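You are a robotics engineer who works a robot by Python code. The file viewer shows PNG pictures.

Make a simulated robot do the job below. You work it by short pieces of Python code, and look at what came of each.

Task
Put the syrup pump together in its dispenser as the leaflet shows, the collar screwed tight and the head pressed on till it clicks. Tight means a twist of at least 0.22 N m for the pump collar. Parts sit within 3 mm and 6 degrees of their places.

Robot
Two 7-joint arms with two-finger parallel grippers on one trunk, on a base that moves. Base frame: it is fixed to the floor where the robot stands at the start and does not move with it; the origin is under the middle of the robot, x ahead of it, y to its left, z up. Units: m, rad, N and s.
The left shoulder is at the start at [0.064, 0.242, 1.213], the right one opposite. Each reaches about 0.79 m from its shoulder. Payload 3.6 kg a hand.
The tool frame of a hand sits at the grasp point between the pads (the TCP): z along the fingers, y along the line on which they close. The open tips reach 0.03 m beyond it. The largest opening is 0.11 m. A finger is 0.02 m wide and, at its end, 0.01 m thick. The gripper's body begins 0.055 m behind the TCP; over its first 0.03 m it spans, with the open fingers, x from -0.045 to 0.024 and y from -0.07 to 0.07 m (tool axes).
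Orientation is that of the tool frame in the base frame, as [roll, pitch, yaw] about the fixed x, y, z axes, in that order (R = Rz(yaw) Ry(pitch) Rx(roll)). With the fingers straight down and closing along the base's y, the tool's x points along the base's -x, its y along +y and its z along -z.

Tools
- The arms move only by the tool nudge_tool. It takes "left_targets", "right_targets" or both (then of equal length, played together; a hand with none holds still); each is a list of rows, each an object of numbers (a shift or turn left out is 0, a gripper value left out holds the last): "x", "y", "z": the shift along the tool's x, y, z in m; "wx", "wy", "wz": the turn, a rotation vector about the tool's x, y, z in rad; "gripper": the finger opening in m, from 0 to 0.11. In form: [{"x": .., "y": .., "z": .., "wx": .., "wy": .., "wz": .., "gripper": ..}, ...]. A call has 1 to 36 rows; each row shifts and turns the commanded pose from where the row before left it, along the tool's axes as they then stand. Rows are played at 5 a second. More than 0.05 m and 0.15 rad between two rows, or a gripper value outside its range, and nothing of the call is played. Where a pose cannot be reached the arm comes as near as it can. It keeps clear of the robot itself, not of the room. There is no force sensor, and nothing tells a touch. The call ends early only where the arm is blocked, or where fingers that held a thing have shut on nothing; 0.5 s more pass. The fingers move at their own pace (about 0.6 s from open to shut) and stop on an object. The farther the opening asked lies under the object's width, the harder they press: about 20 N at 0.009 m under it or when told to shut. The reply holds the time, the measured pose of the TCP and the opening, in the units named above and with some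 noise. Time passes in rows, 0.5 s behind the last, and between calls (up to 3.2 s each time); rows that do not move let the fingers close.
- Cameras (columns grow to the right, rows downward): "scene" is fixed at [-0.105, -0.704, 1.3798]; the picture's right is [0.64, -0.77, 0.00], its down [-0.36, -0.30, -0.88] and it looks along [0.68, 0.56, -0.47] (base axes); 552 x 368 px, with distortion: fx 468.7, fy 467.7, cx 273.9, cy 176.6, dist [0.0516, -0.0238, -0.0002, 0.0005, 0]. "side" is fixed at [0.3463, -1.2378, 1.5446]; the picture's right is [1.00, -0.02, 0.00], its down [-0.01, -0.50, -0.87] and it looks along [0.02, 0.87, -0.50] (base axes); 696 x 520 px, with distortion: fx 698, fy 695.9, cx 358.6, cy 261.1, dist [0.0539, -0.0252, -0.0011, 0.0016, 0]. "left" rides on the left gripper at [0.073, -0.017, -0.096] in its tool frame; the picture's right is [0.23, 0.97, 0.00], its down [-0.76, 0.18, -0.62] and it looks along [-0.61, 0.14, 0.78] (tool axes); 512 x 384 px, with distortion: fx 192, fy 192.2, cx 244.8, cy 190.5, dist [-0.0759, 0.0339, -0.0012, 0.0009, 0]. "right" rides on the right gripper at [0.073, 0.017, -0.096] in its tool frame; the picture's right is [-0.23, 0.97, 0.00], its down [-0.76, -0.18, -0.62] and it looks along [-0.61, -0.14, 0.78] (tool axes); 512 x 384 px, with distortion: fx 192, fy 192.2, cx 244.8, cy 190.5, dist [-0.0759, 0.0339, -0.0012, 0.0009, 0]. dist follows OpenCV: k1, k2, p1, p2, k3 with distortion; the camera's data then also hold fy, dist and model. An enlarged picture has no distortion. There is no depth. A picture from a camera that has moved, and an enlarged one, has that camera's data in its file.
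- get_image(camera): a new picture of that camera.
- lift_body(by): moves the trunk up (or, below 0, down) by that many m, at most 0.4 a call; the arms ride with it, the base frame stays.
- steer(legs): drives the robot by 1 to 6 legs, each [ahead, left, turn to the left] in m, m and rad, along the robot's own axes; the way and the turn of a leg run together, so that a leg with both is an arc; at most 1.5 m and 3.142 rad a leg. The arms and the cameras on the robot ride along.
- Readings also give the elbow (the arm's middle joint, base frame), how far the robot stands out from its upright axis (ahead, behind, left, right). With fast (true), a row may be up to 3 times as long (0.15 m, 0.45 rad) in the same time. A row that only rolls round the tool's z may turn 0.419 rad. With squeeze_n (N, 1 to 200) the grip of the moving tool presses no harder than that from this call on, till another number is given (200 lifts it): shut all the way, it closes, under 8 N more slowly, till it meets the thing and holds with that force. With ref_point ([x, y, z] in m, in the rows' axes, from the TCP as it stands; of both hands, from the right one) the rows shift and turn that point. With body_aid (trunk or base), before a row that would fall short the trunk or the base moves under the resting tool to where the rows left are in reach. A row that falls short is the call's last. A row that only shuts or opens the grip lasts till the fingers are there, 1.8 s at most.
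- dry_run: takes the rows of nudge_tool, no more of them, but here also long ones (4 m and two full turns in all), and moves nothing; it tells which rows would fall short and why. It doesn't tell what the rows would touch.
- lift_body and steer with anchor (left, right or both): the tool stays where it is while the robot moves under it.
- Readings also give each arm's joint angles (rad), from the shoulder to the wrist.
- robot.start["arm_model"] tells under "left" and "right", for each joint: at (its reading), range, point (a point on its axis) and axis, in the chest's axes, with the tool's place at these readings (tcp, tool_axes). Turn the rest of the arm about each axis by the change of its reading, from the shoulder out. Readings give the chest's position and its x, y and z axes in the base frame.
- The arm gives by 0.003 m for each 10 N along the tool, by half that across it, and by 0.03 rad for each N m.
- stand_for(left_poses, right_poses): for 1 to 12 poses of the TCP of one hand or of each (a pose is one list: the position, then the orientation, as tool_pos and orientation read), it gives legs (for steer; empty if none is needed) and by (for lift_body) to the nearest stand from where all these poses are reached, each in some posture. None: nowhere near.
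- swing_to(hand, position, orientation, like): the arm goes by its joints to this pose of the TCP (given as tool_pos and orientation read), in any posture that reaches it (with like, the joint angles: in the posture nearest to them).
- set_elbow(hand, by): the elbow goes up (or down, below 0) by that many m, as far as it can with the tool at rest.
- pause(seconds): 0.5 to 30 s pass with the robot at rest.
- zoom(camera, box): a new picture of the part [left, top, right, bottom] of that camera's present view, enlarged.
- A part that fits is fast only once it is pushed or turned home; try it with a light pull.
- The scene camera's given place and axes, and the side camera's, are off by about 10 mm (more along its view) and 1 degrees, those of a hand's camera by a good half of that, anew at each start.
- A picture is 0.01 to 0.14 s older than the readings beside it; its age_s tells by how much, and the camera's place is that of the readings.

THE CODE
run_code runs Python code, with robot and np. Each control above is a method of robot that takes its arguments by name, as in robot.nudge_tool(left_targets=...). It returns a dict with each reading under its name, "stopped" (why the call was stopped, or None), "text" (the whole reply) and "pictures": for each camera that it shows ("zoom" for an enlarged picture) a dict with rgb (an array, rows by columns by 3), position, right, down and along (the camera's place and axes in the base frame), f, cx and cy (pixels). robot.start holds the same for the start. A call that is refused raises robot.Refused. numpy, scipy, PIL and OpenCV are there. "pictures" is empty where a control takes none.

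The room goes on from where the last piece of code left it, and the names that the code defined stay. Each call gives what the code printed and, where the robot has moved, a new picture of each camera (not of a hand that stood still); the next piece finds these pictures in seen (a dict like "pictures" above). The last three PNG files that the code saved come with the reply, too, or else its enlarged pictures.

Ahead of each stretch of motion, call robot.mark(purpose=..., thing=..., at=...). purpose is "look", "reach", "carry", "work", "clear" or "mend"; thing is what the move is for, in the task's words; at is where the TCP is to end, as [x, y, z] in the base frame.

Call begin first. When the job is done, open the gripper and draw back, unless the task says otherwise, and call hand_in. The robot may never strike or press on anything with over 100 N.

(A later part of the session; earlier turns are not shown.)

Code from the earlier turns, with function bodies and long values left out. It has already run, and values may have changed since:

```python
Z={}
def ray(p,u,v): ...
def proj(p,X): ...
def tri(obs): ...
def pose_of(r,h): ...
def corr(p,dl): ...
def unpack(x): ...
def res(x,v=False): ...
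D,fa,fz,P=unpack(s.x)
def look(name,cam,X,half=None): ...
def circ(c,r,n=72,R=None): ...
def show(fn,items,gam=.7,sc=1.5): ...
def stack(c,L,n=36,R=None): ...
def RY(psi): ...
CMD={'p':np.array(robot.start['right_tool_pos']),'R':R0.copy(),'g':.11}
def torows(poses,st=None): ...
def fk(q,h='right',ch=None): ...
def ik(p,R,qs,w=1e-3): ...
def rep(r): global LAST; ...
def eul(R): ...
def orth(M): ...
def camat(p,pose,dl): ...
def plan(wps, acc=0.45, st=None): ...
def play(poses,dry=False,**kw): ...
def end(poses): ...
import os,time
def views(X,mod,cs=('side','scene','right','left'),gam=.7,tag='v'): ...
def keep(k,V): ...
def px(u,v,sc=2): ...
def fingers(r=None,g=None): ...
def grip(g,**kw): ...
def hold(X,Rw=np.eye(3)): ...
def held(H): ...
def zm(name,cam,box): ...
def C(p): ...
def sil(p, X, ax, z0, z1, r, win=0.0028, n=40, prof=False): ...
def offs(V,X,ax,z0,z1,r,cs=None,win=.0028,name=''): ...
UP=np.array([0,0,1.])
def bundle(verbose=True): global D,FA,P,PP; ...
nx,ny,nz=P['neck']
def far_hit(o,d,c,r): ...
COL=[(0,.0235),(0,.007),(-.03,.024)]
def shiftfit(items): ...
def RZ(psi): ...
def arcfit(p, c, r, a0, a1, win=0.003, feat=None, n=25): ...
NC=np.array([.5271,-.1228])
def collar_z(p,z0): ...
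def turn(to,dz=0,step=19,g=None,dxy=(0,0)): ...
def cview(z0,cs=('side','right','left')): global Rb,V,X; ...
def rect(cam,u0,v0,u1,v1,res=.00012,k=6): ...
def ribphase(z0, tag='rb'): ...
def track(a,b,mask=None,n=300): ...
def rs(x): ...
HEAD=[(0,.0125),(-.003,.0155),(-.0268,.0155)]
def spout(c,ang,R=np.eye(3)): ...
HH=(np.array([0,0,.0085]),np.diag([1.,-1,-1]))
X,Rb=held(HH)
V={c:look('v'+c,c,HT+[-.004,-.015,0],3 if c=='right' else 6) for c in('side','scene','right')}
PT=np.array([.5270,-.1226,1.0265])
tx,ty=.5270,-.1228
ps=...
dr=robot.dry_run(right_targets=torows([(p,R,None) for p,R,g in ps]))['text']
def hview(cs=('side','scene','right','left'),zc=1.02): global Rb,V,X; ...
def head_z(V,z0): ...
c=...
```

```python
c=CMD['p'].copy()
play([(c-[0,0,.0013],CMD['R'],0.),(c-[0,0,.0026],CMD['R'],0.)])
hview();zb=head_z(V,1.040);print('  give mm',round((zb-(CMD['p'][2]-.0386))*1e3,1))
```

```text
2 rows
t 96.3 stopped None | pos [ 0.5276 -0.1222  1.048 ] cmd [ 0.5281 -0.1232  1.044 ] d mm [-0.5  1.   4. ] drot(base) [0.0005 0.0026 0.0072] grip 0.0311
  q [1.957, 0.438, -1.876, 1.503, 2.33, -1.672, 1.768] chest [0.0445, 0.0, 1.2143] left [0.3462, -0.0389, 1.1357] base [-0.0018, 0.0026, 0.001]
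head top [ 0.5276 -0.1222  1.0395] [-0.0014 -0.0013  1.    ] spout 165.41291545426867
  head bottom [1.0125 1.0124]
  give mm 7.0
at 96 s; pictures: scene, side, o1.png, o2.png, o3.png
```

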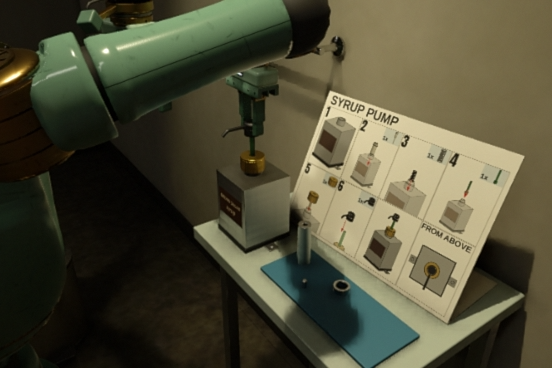

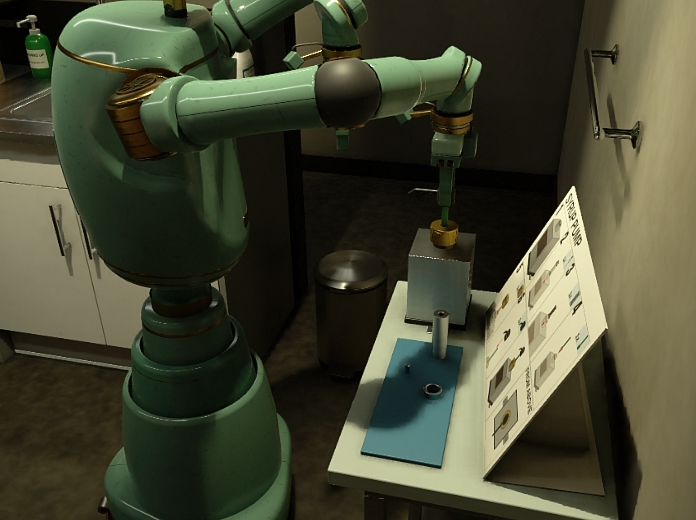

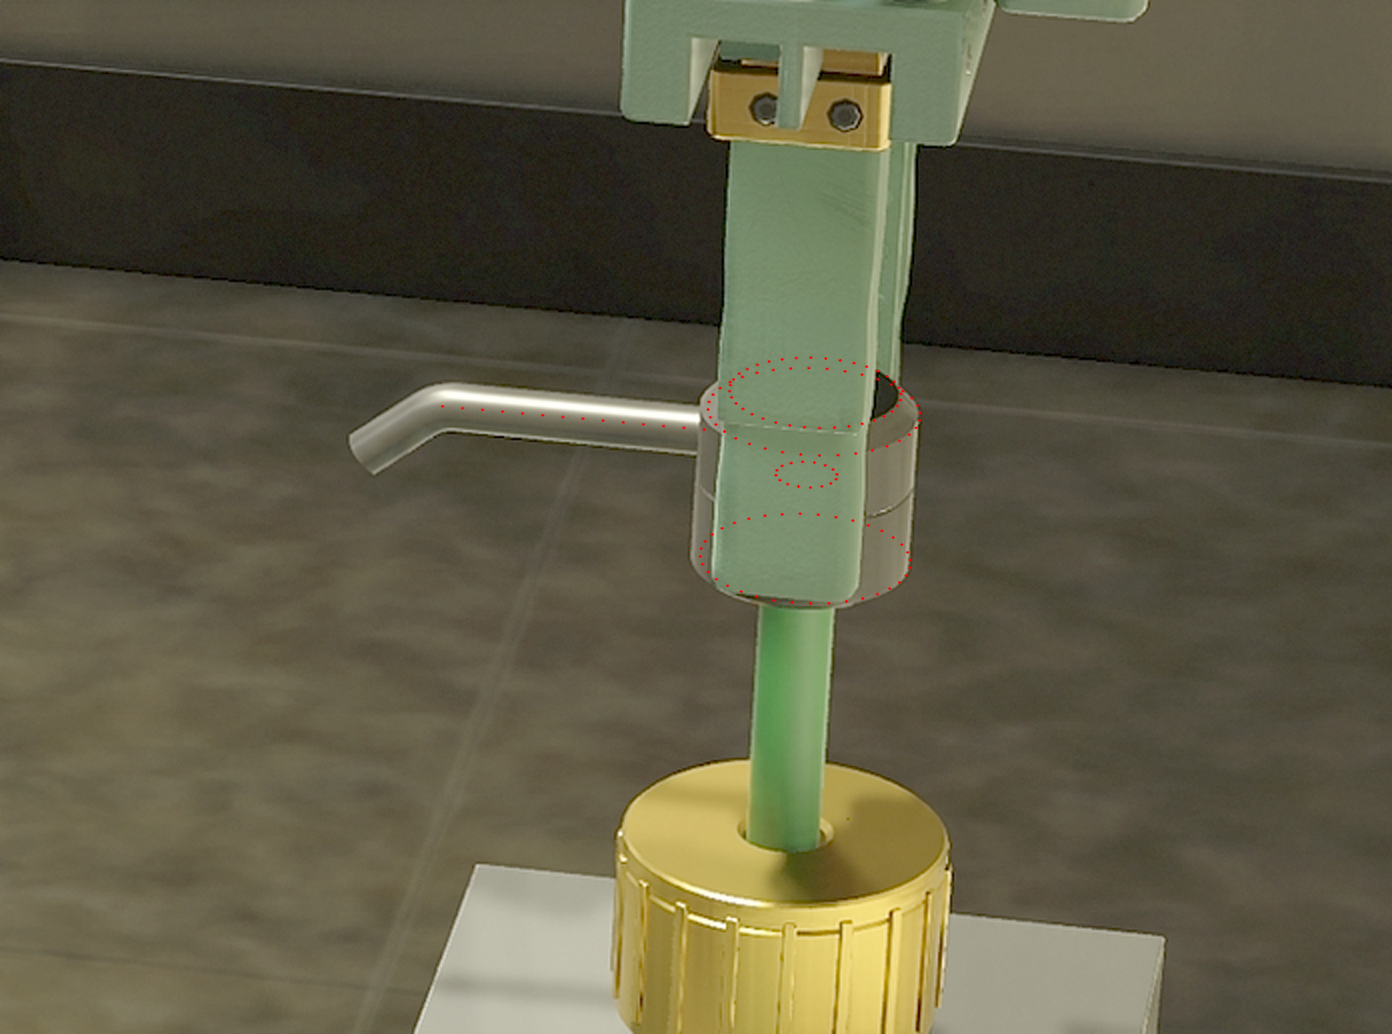

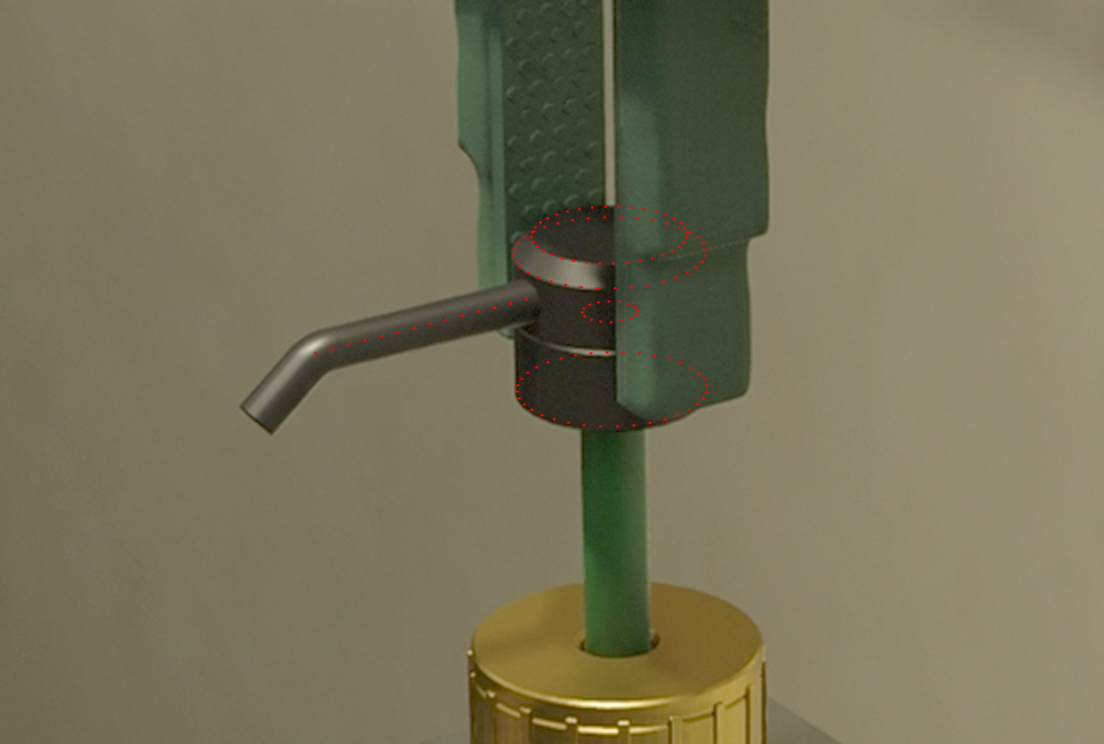

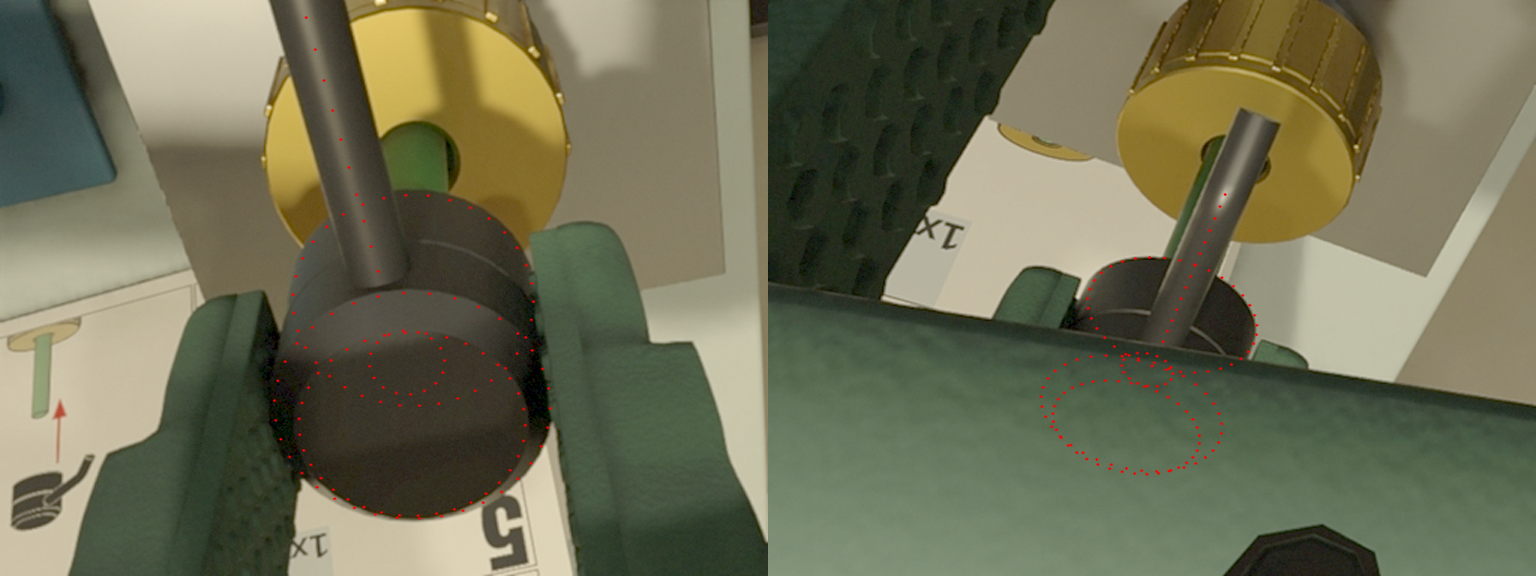

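```python
c=CMD['p'].copy()
play(plan([dict(p=[c[0]-.0003,c[1],1.0555],v=.02)],acc=.2))
hview();zb=head_z(V,1.043);print('  give mm',round((zb-(CMD['p'][2]-.0386))*1e3,1))
```

```text
4 rows
t 97.4 stopped None | pos [ 0.5272 -0.1224  1.0532] cmd [ 0.5278 -0.1232  1.0555] d mm [-0.6  0.8 -2.3] drot(base) [0.0015 0.0065 0.0072] grip 0.0311
  q [1.969, 0.435, -1.876, 1.499, 2.349, -1.688, 1.77] chest [0.0455, 0.0004, 1.2147] left [0.3464, -0.0381, 1.1347] base [-0.0018, 0.0026, 0.001]
head top [ 0.5272 -0.1224  1.0447] [ 0.0025 -0.0023  1.    ] spout 165.41291545426867
  head bottom [1.0176 1.0175]
  give mm 0.6
at 97 s; pictures: scene, right, side, o1.png, o2.png, o3.png
```

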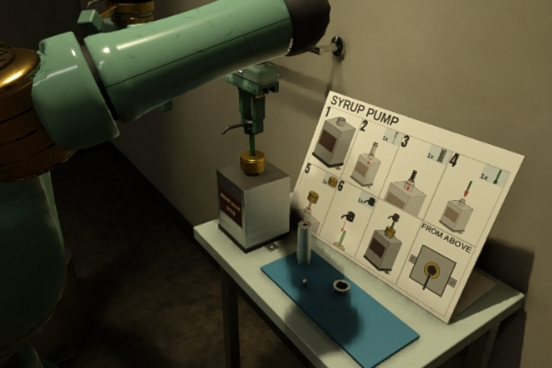

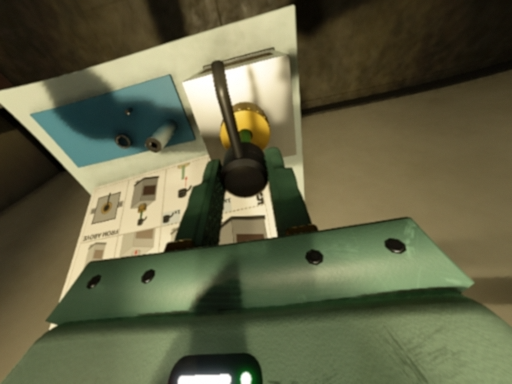

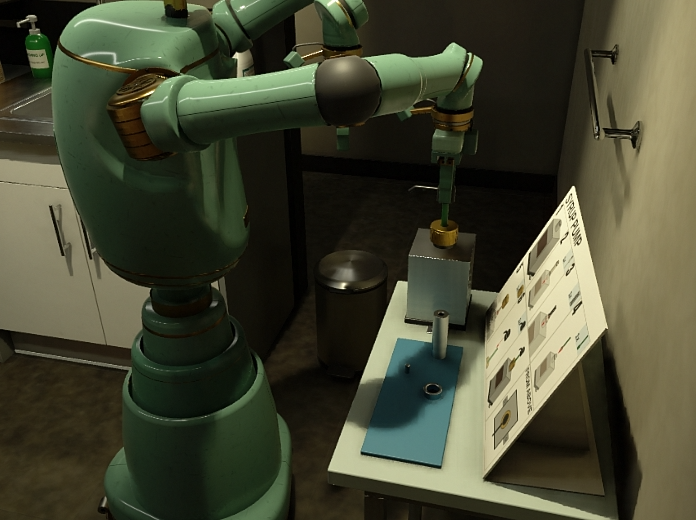

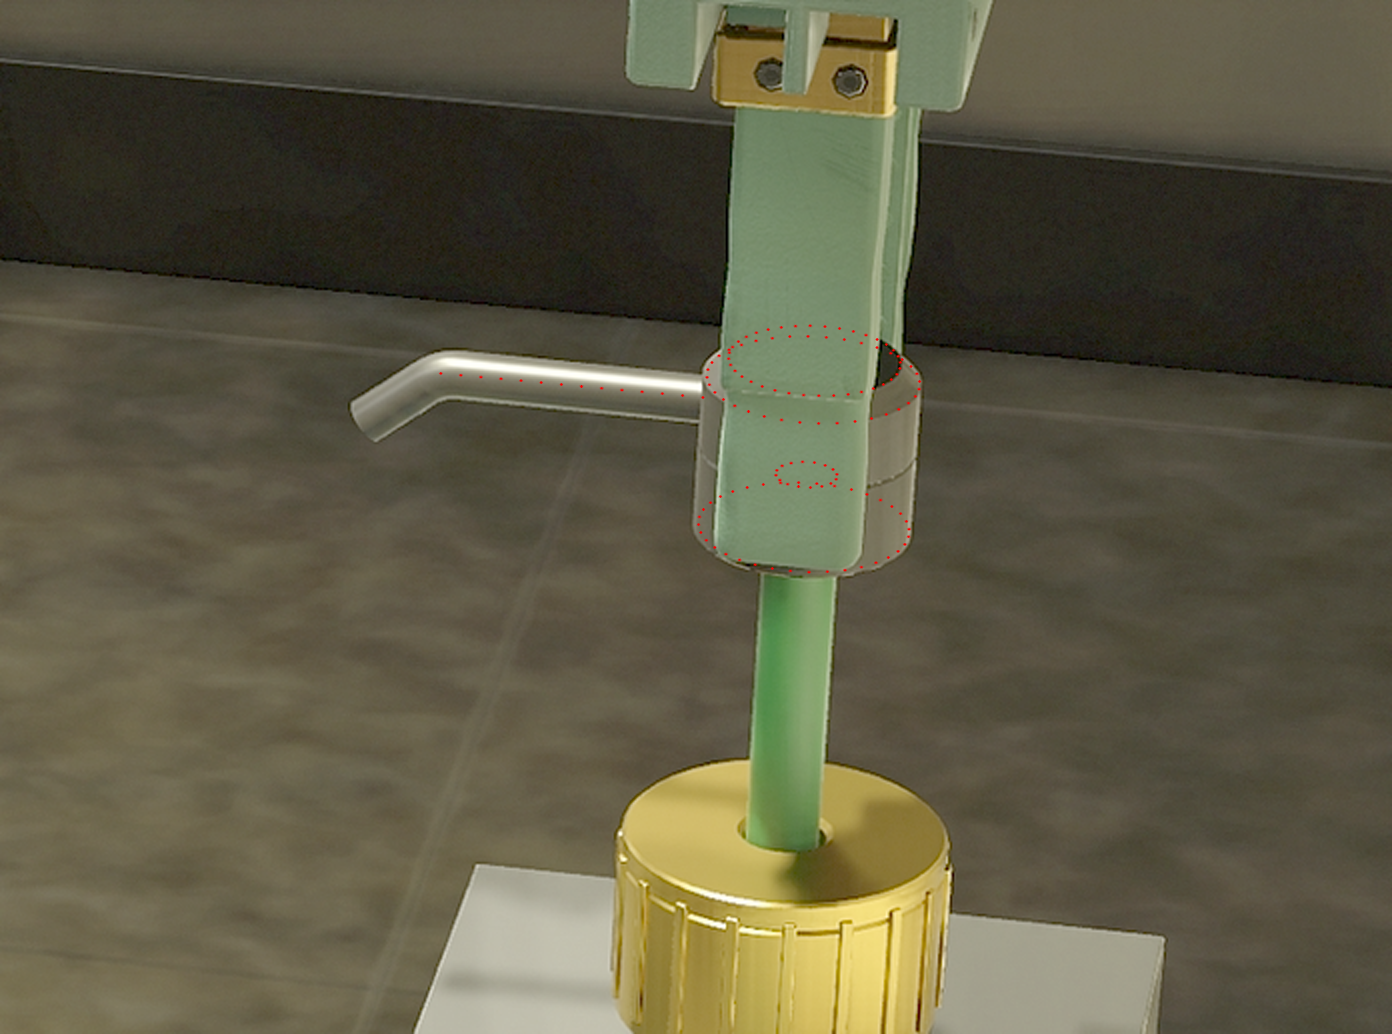

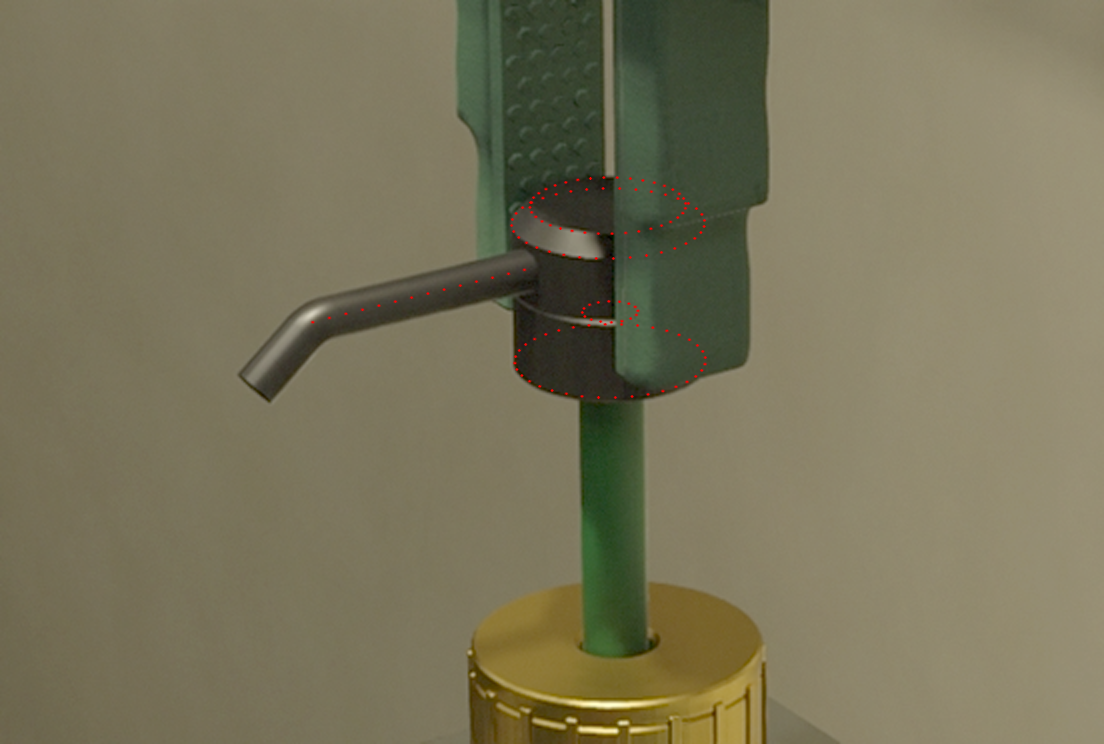

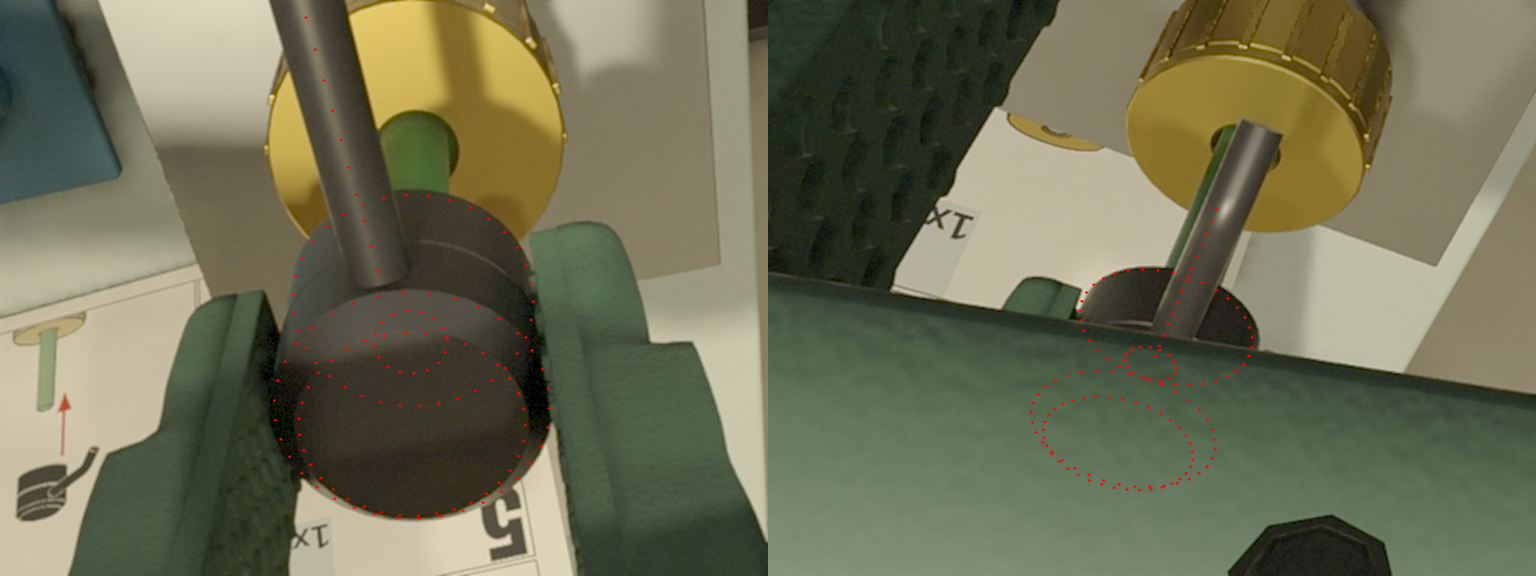

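```python
c=CMD['p'].copy()
play(plan([dict(p=[c[0],c[1],1.0605],v=.012)],acc=.2))
hview();zb=head_z(V,1.048);print('  give mm',round((zb-(CMD['p'][2]-.0386))*1e3,1))
```

```text
3 rows
t 98.5 stopped None | pos [ 0.5278 -0.1228  1.0562] cmd [ 0.5278 -0.1232  1.0605] d mm [ 0.   0.4 -4.3] drot(base) [0.0034 0.006  0.0072] grip 0.0311
  q [1.974, 0.438, -1.874, 1.501, 2.356, -1.691, 1.772] chest [0.0468, 0.0011, 1.2145] left [0.3461, -0.0392, 1.1362] base [-0.0018, 0.0026, 0.001]
head top [ 0.5278 -0.1228  1.0477] [ 0.002  -0.0042  1.    ] spout 165.41291545426867
  head bottom [1.02   1.0197]
  give mm -2.1
at 98 s; pictures: scene, side, o1.png, o2.png, o3.png
```

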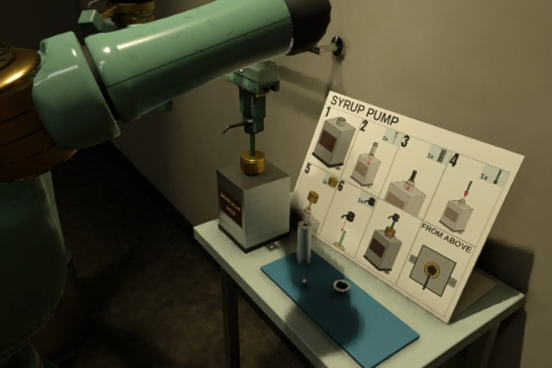

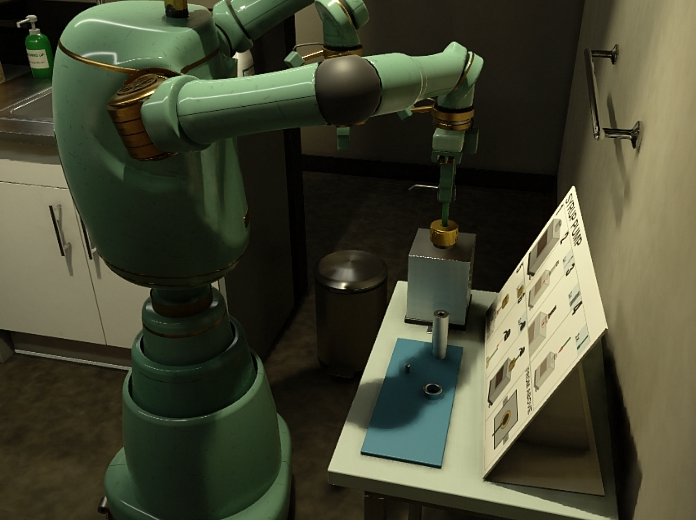

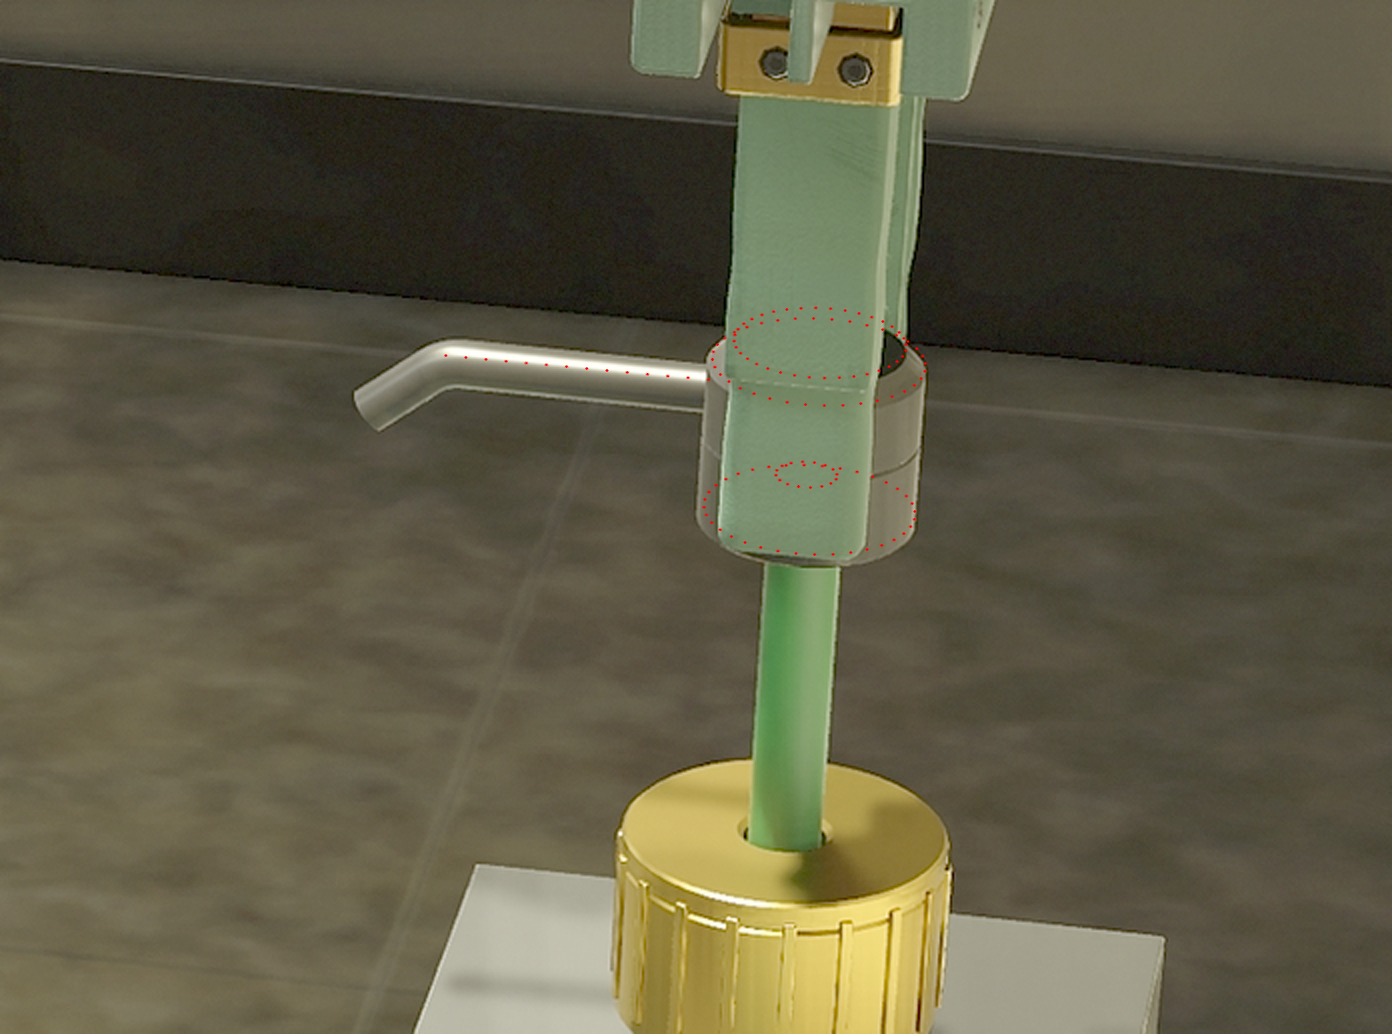

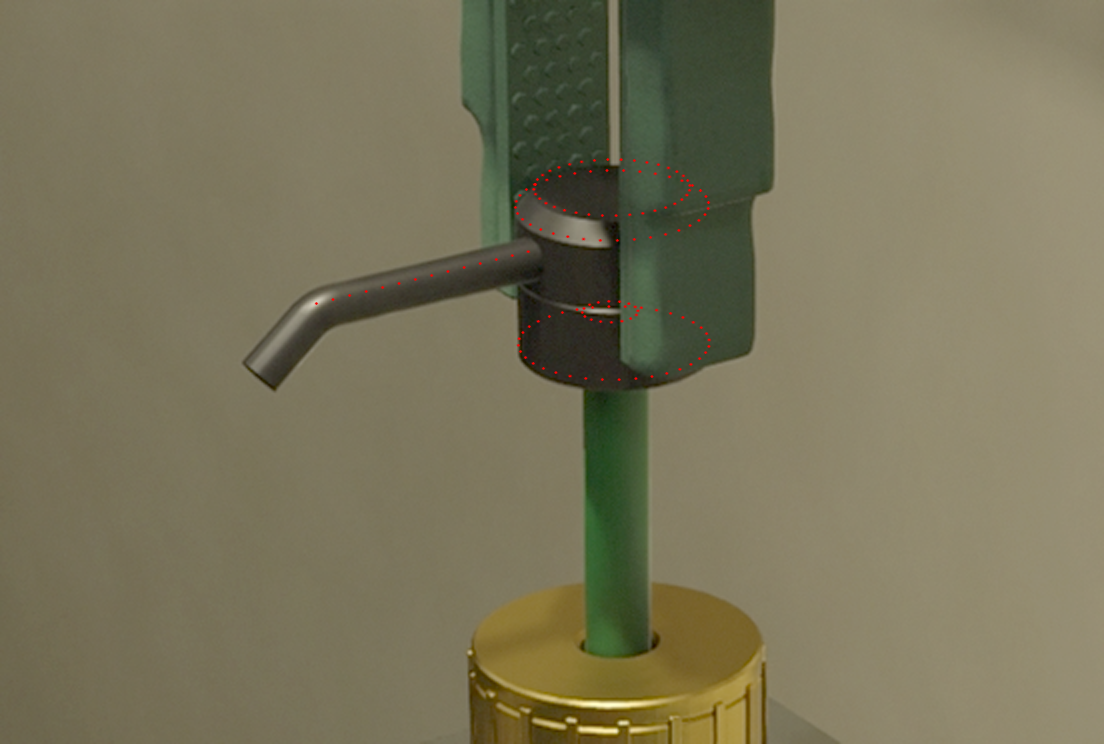

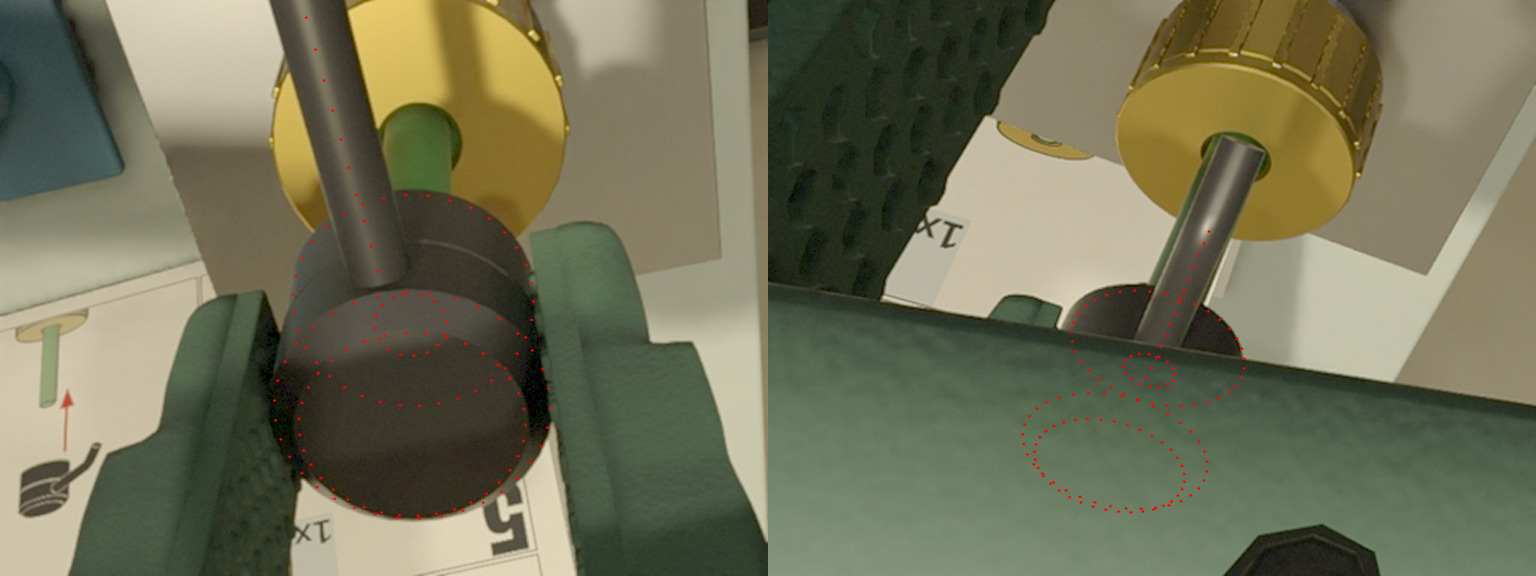

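```python
c=CMD['p'].copy()
play(plan([dict(p=[c[0],c[1],1.0515],v=.02)],acc=.2))
Vs={'scene':look('vs','scene',[nx-.015,ny,1.02])};zb=head_z(Vs,1.0413);print('  give mm',round((zb-(CMD['p'][2]-.0386))*1e3,1))
if zb<1.0155:
    robot.mark(purpose='clear',thing='head',at=[.47,-.27,1.14])
    grip(.06)
hview();head_z(V,1.0413);
```

```text
3 rows
t 99.4 stopped None | pos [ 0.5272 -0.1232  1.0502] cmd [ 0.5278 -0.1232  1.0515] d mm [-0.6  0.  -1.3] drot(base) [0.0032 0.005  0.0072] grip 0.0311
  q [1.963, 0.442, -1.876, 1.504, 2.34, -1.679, 1.768] chest [0.045, -0.0002, 1.2158] left [0.3474, -0.0374, 1.1354] base [-0.0018, 0.0026, 0.001]
  head bottom [1.0151 1.0148]
  give mm 2.0
t 100.0 stopped None | pos [ 0.5278 -0.1232  1.0501] cmd [ 0.5278 -0.1232  1.0515] d mm [ 0.   0.  -1.4] drot(base) [-0.0046 -0.0002  0.0072] grip 0.0603
  q [1.963, 0.438, -1.88, 1.508, 2.332, -1.677, 1.773] chest [0.0455, -0.0004, 1.2156] left [0.3478, -0.0376, 1.1353] base [-0.0018, 0.0026, 0.001]
head top [ 0.5278 -0.1232  1.0416] [-0.0042  0.0038  1.    ] spout 165.41291545426867
  head bottom [1.0149 1.0149]
at 100 s; pictures: scene, right, side, o1.png, o2.png, o3.png
```

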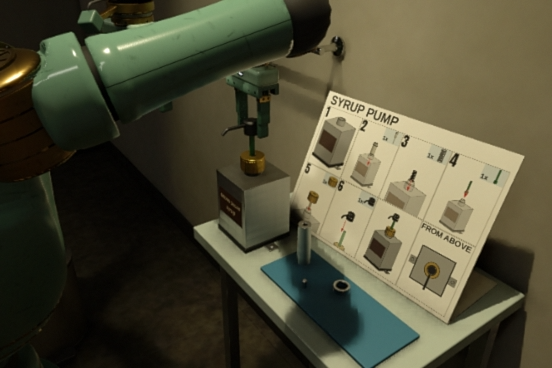

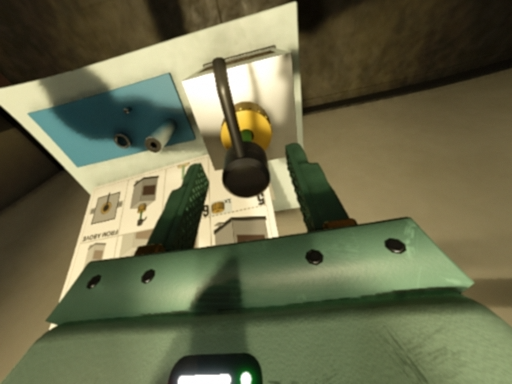

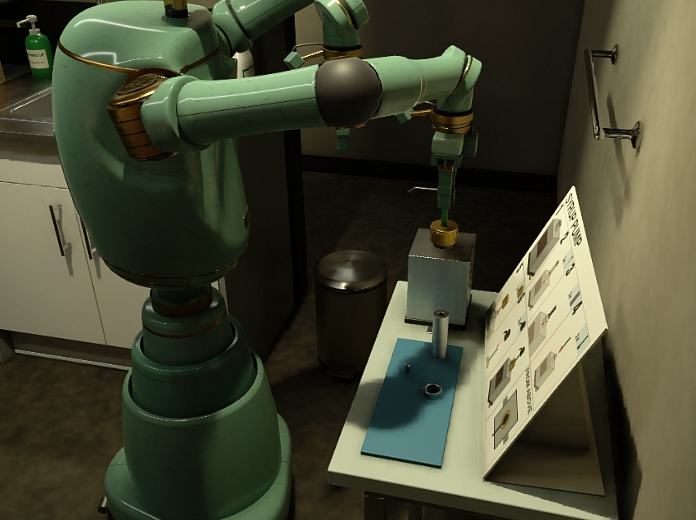

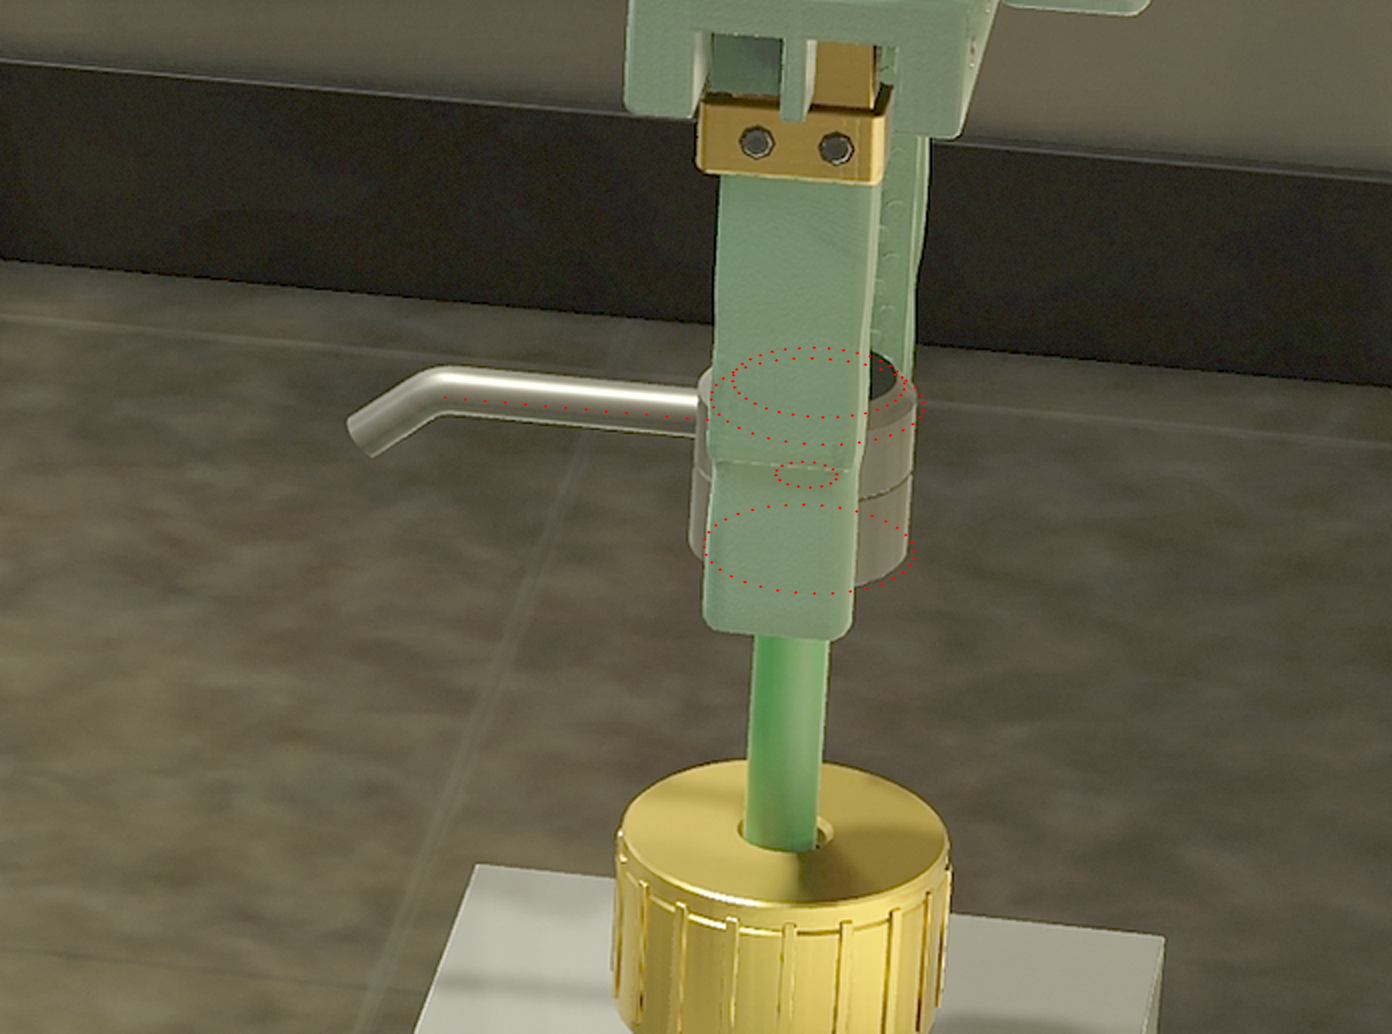

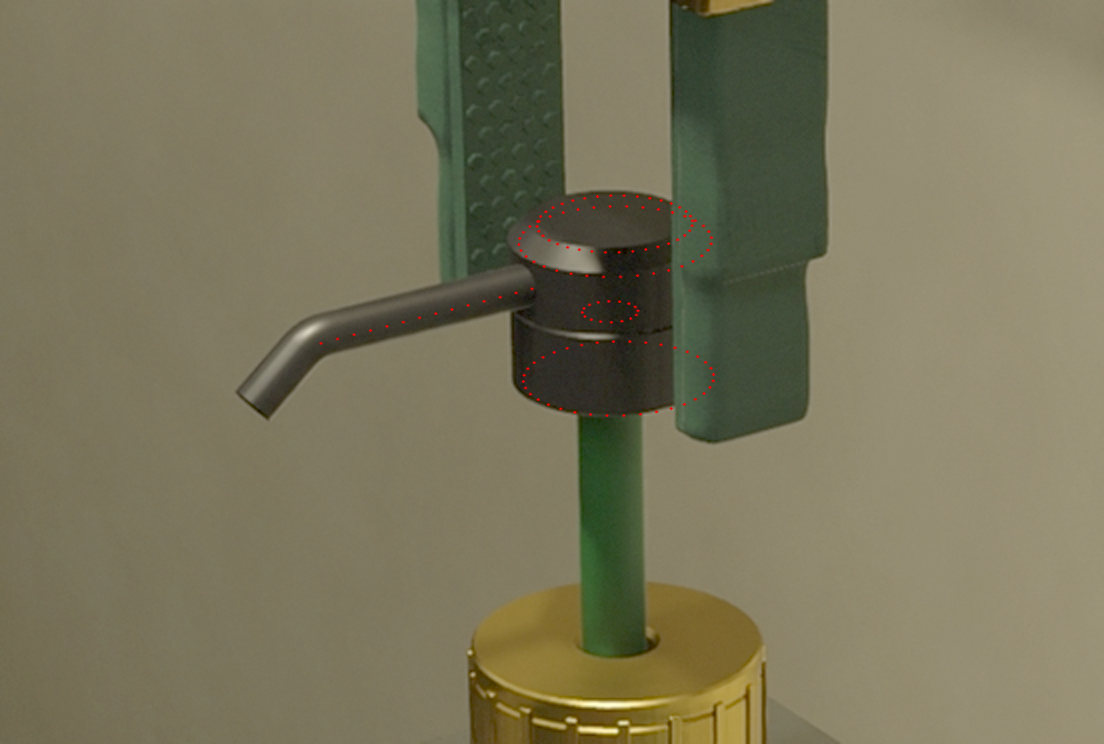

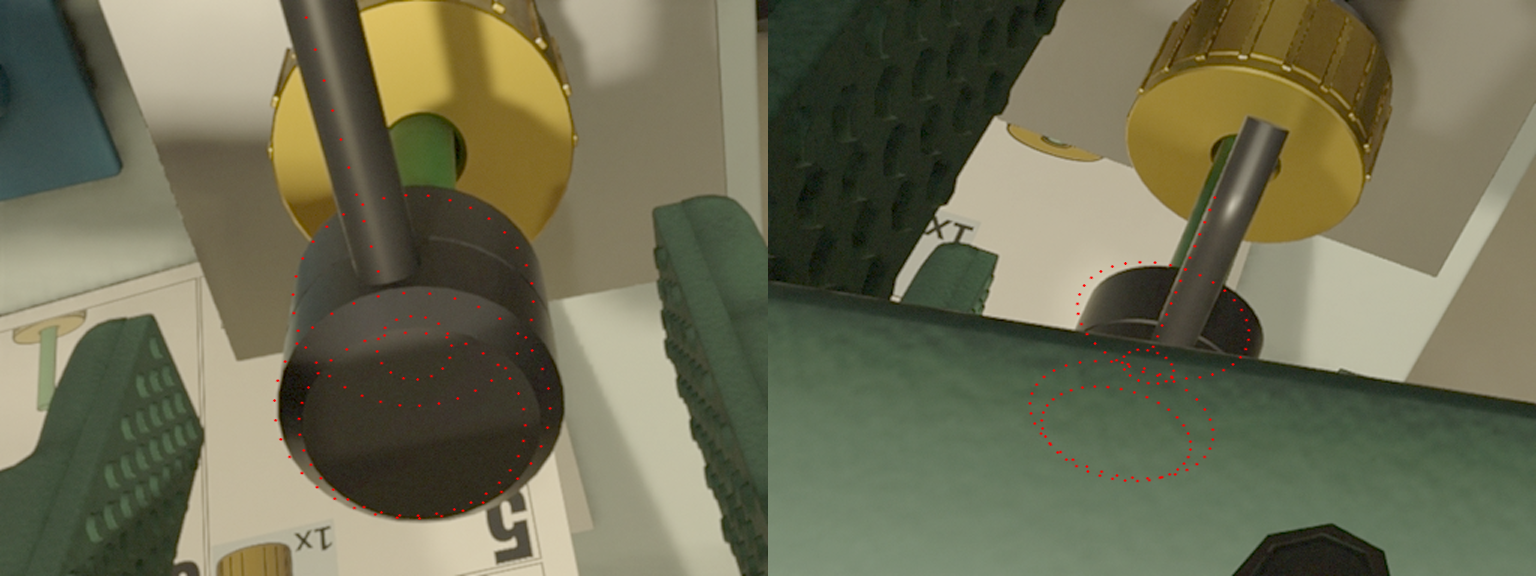

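```python
c=CMD['p'].copy()
robot.mark(purpose='clear',thing='syrup pump',at=[.48,-.32,1.15])
ps=plan([dict(p=[c[0],c[1],1.13],g=.09,b=.03,v=.14),dict(p=[.48,-.32,1.15],g=.11)],acc=.35)
dr=robot.dry_run(right_targets=torows([(p,R,None) for p,R,g in ps]))['text'];print(dr)
if 'every row' in dr:
    play(ps)
    HF=np.array([*NC,1.0417])
    V={c:look('f'+c,c,[nx-.015,ny,1.0]) for c in('side','scene','left')}
    head_z(V,1.0417);ribphase(.9677);collar_z(Z['rbside'],.9677)
    offs(V,HF,UP,-.025,-.017,.0157,name='head',cs=['side','scene'],win=.002);offs(V,HF,UP,-.065,-.05,.0053,name='stem',cs=['side','scene'],win=.002)
    mod=stack(HF,HEAD)+spout(HF,165.1)+stack([*NC,.9677],COL);time.sleep(.05)
    show('o1.png',[(V['side'],mod)],sc=2,gam=.55);show('o2.png',[(V['scene'],mod)],sc=2,gam=.55);show('o3.png',[(V['left'],mod)],sc=2,gam=.55)
```

```text
every row is in reach
10 rows
t 102.5 stopped None | pos [ 0.4808 -0.3205  1.1488] cmd [ 0.48 -0.32  1.15] d mm [ 0.8 -0.5 -1.2] drot(base) [-0.001   0.0009  0.0032] grip 0.1075
  q [2.238, 0.962, -1.909, 1.696, 2.555, -2.021, 1.625] chest [0.0454, -0.0006, 1.2157] left [0.3477, -0.0377, 1.1354] base [-0.0018, 0.0026, 0.001]
  head bottom [1.0147 1.0148]
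  rib phase hand, room [3.3, 4.2]
  collar bottom [0.9377 0.9377 0.9376] top [0.9677 0.9677]
  head side: lat [ 0.99 -0.15] off 0.68 r 14.74 edges [-14.06  15.42] str [11.8 16.2]
  head scene: lat [ 0.68 -0.73] off -0.62 r 15.68 edges [-16.3   15.06] str [13.3  4.8]
   head -> d mm [0.96 1.73] abs [ 0.5281 -0.1211  1.0207]
  stem side: lat [ 0.99 -0.15] off -0.74 r 5.60 edges [-6.34  4.86] str [11.1 15.6]
  stem scene: lat [ 0.68 -0.73] off -0.62 r 5.24 edges [-5.86  4.62] str [7.1 5.6]
   stem -> d mm [-0.72  0.18] abs [ 0.5264 -0.1226  0.9842]
at 102 s; pictures: scene, right, side, o1.png, o2.png, o3.png
```

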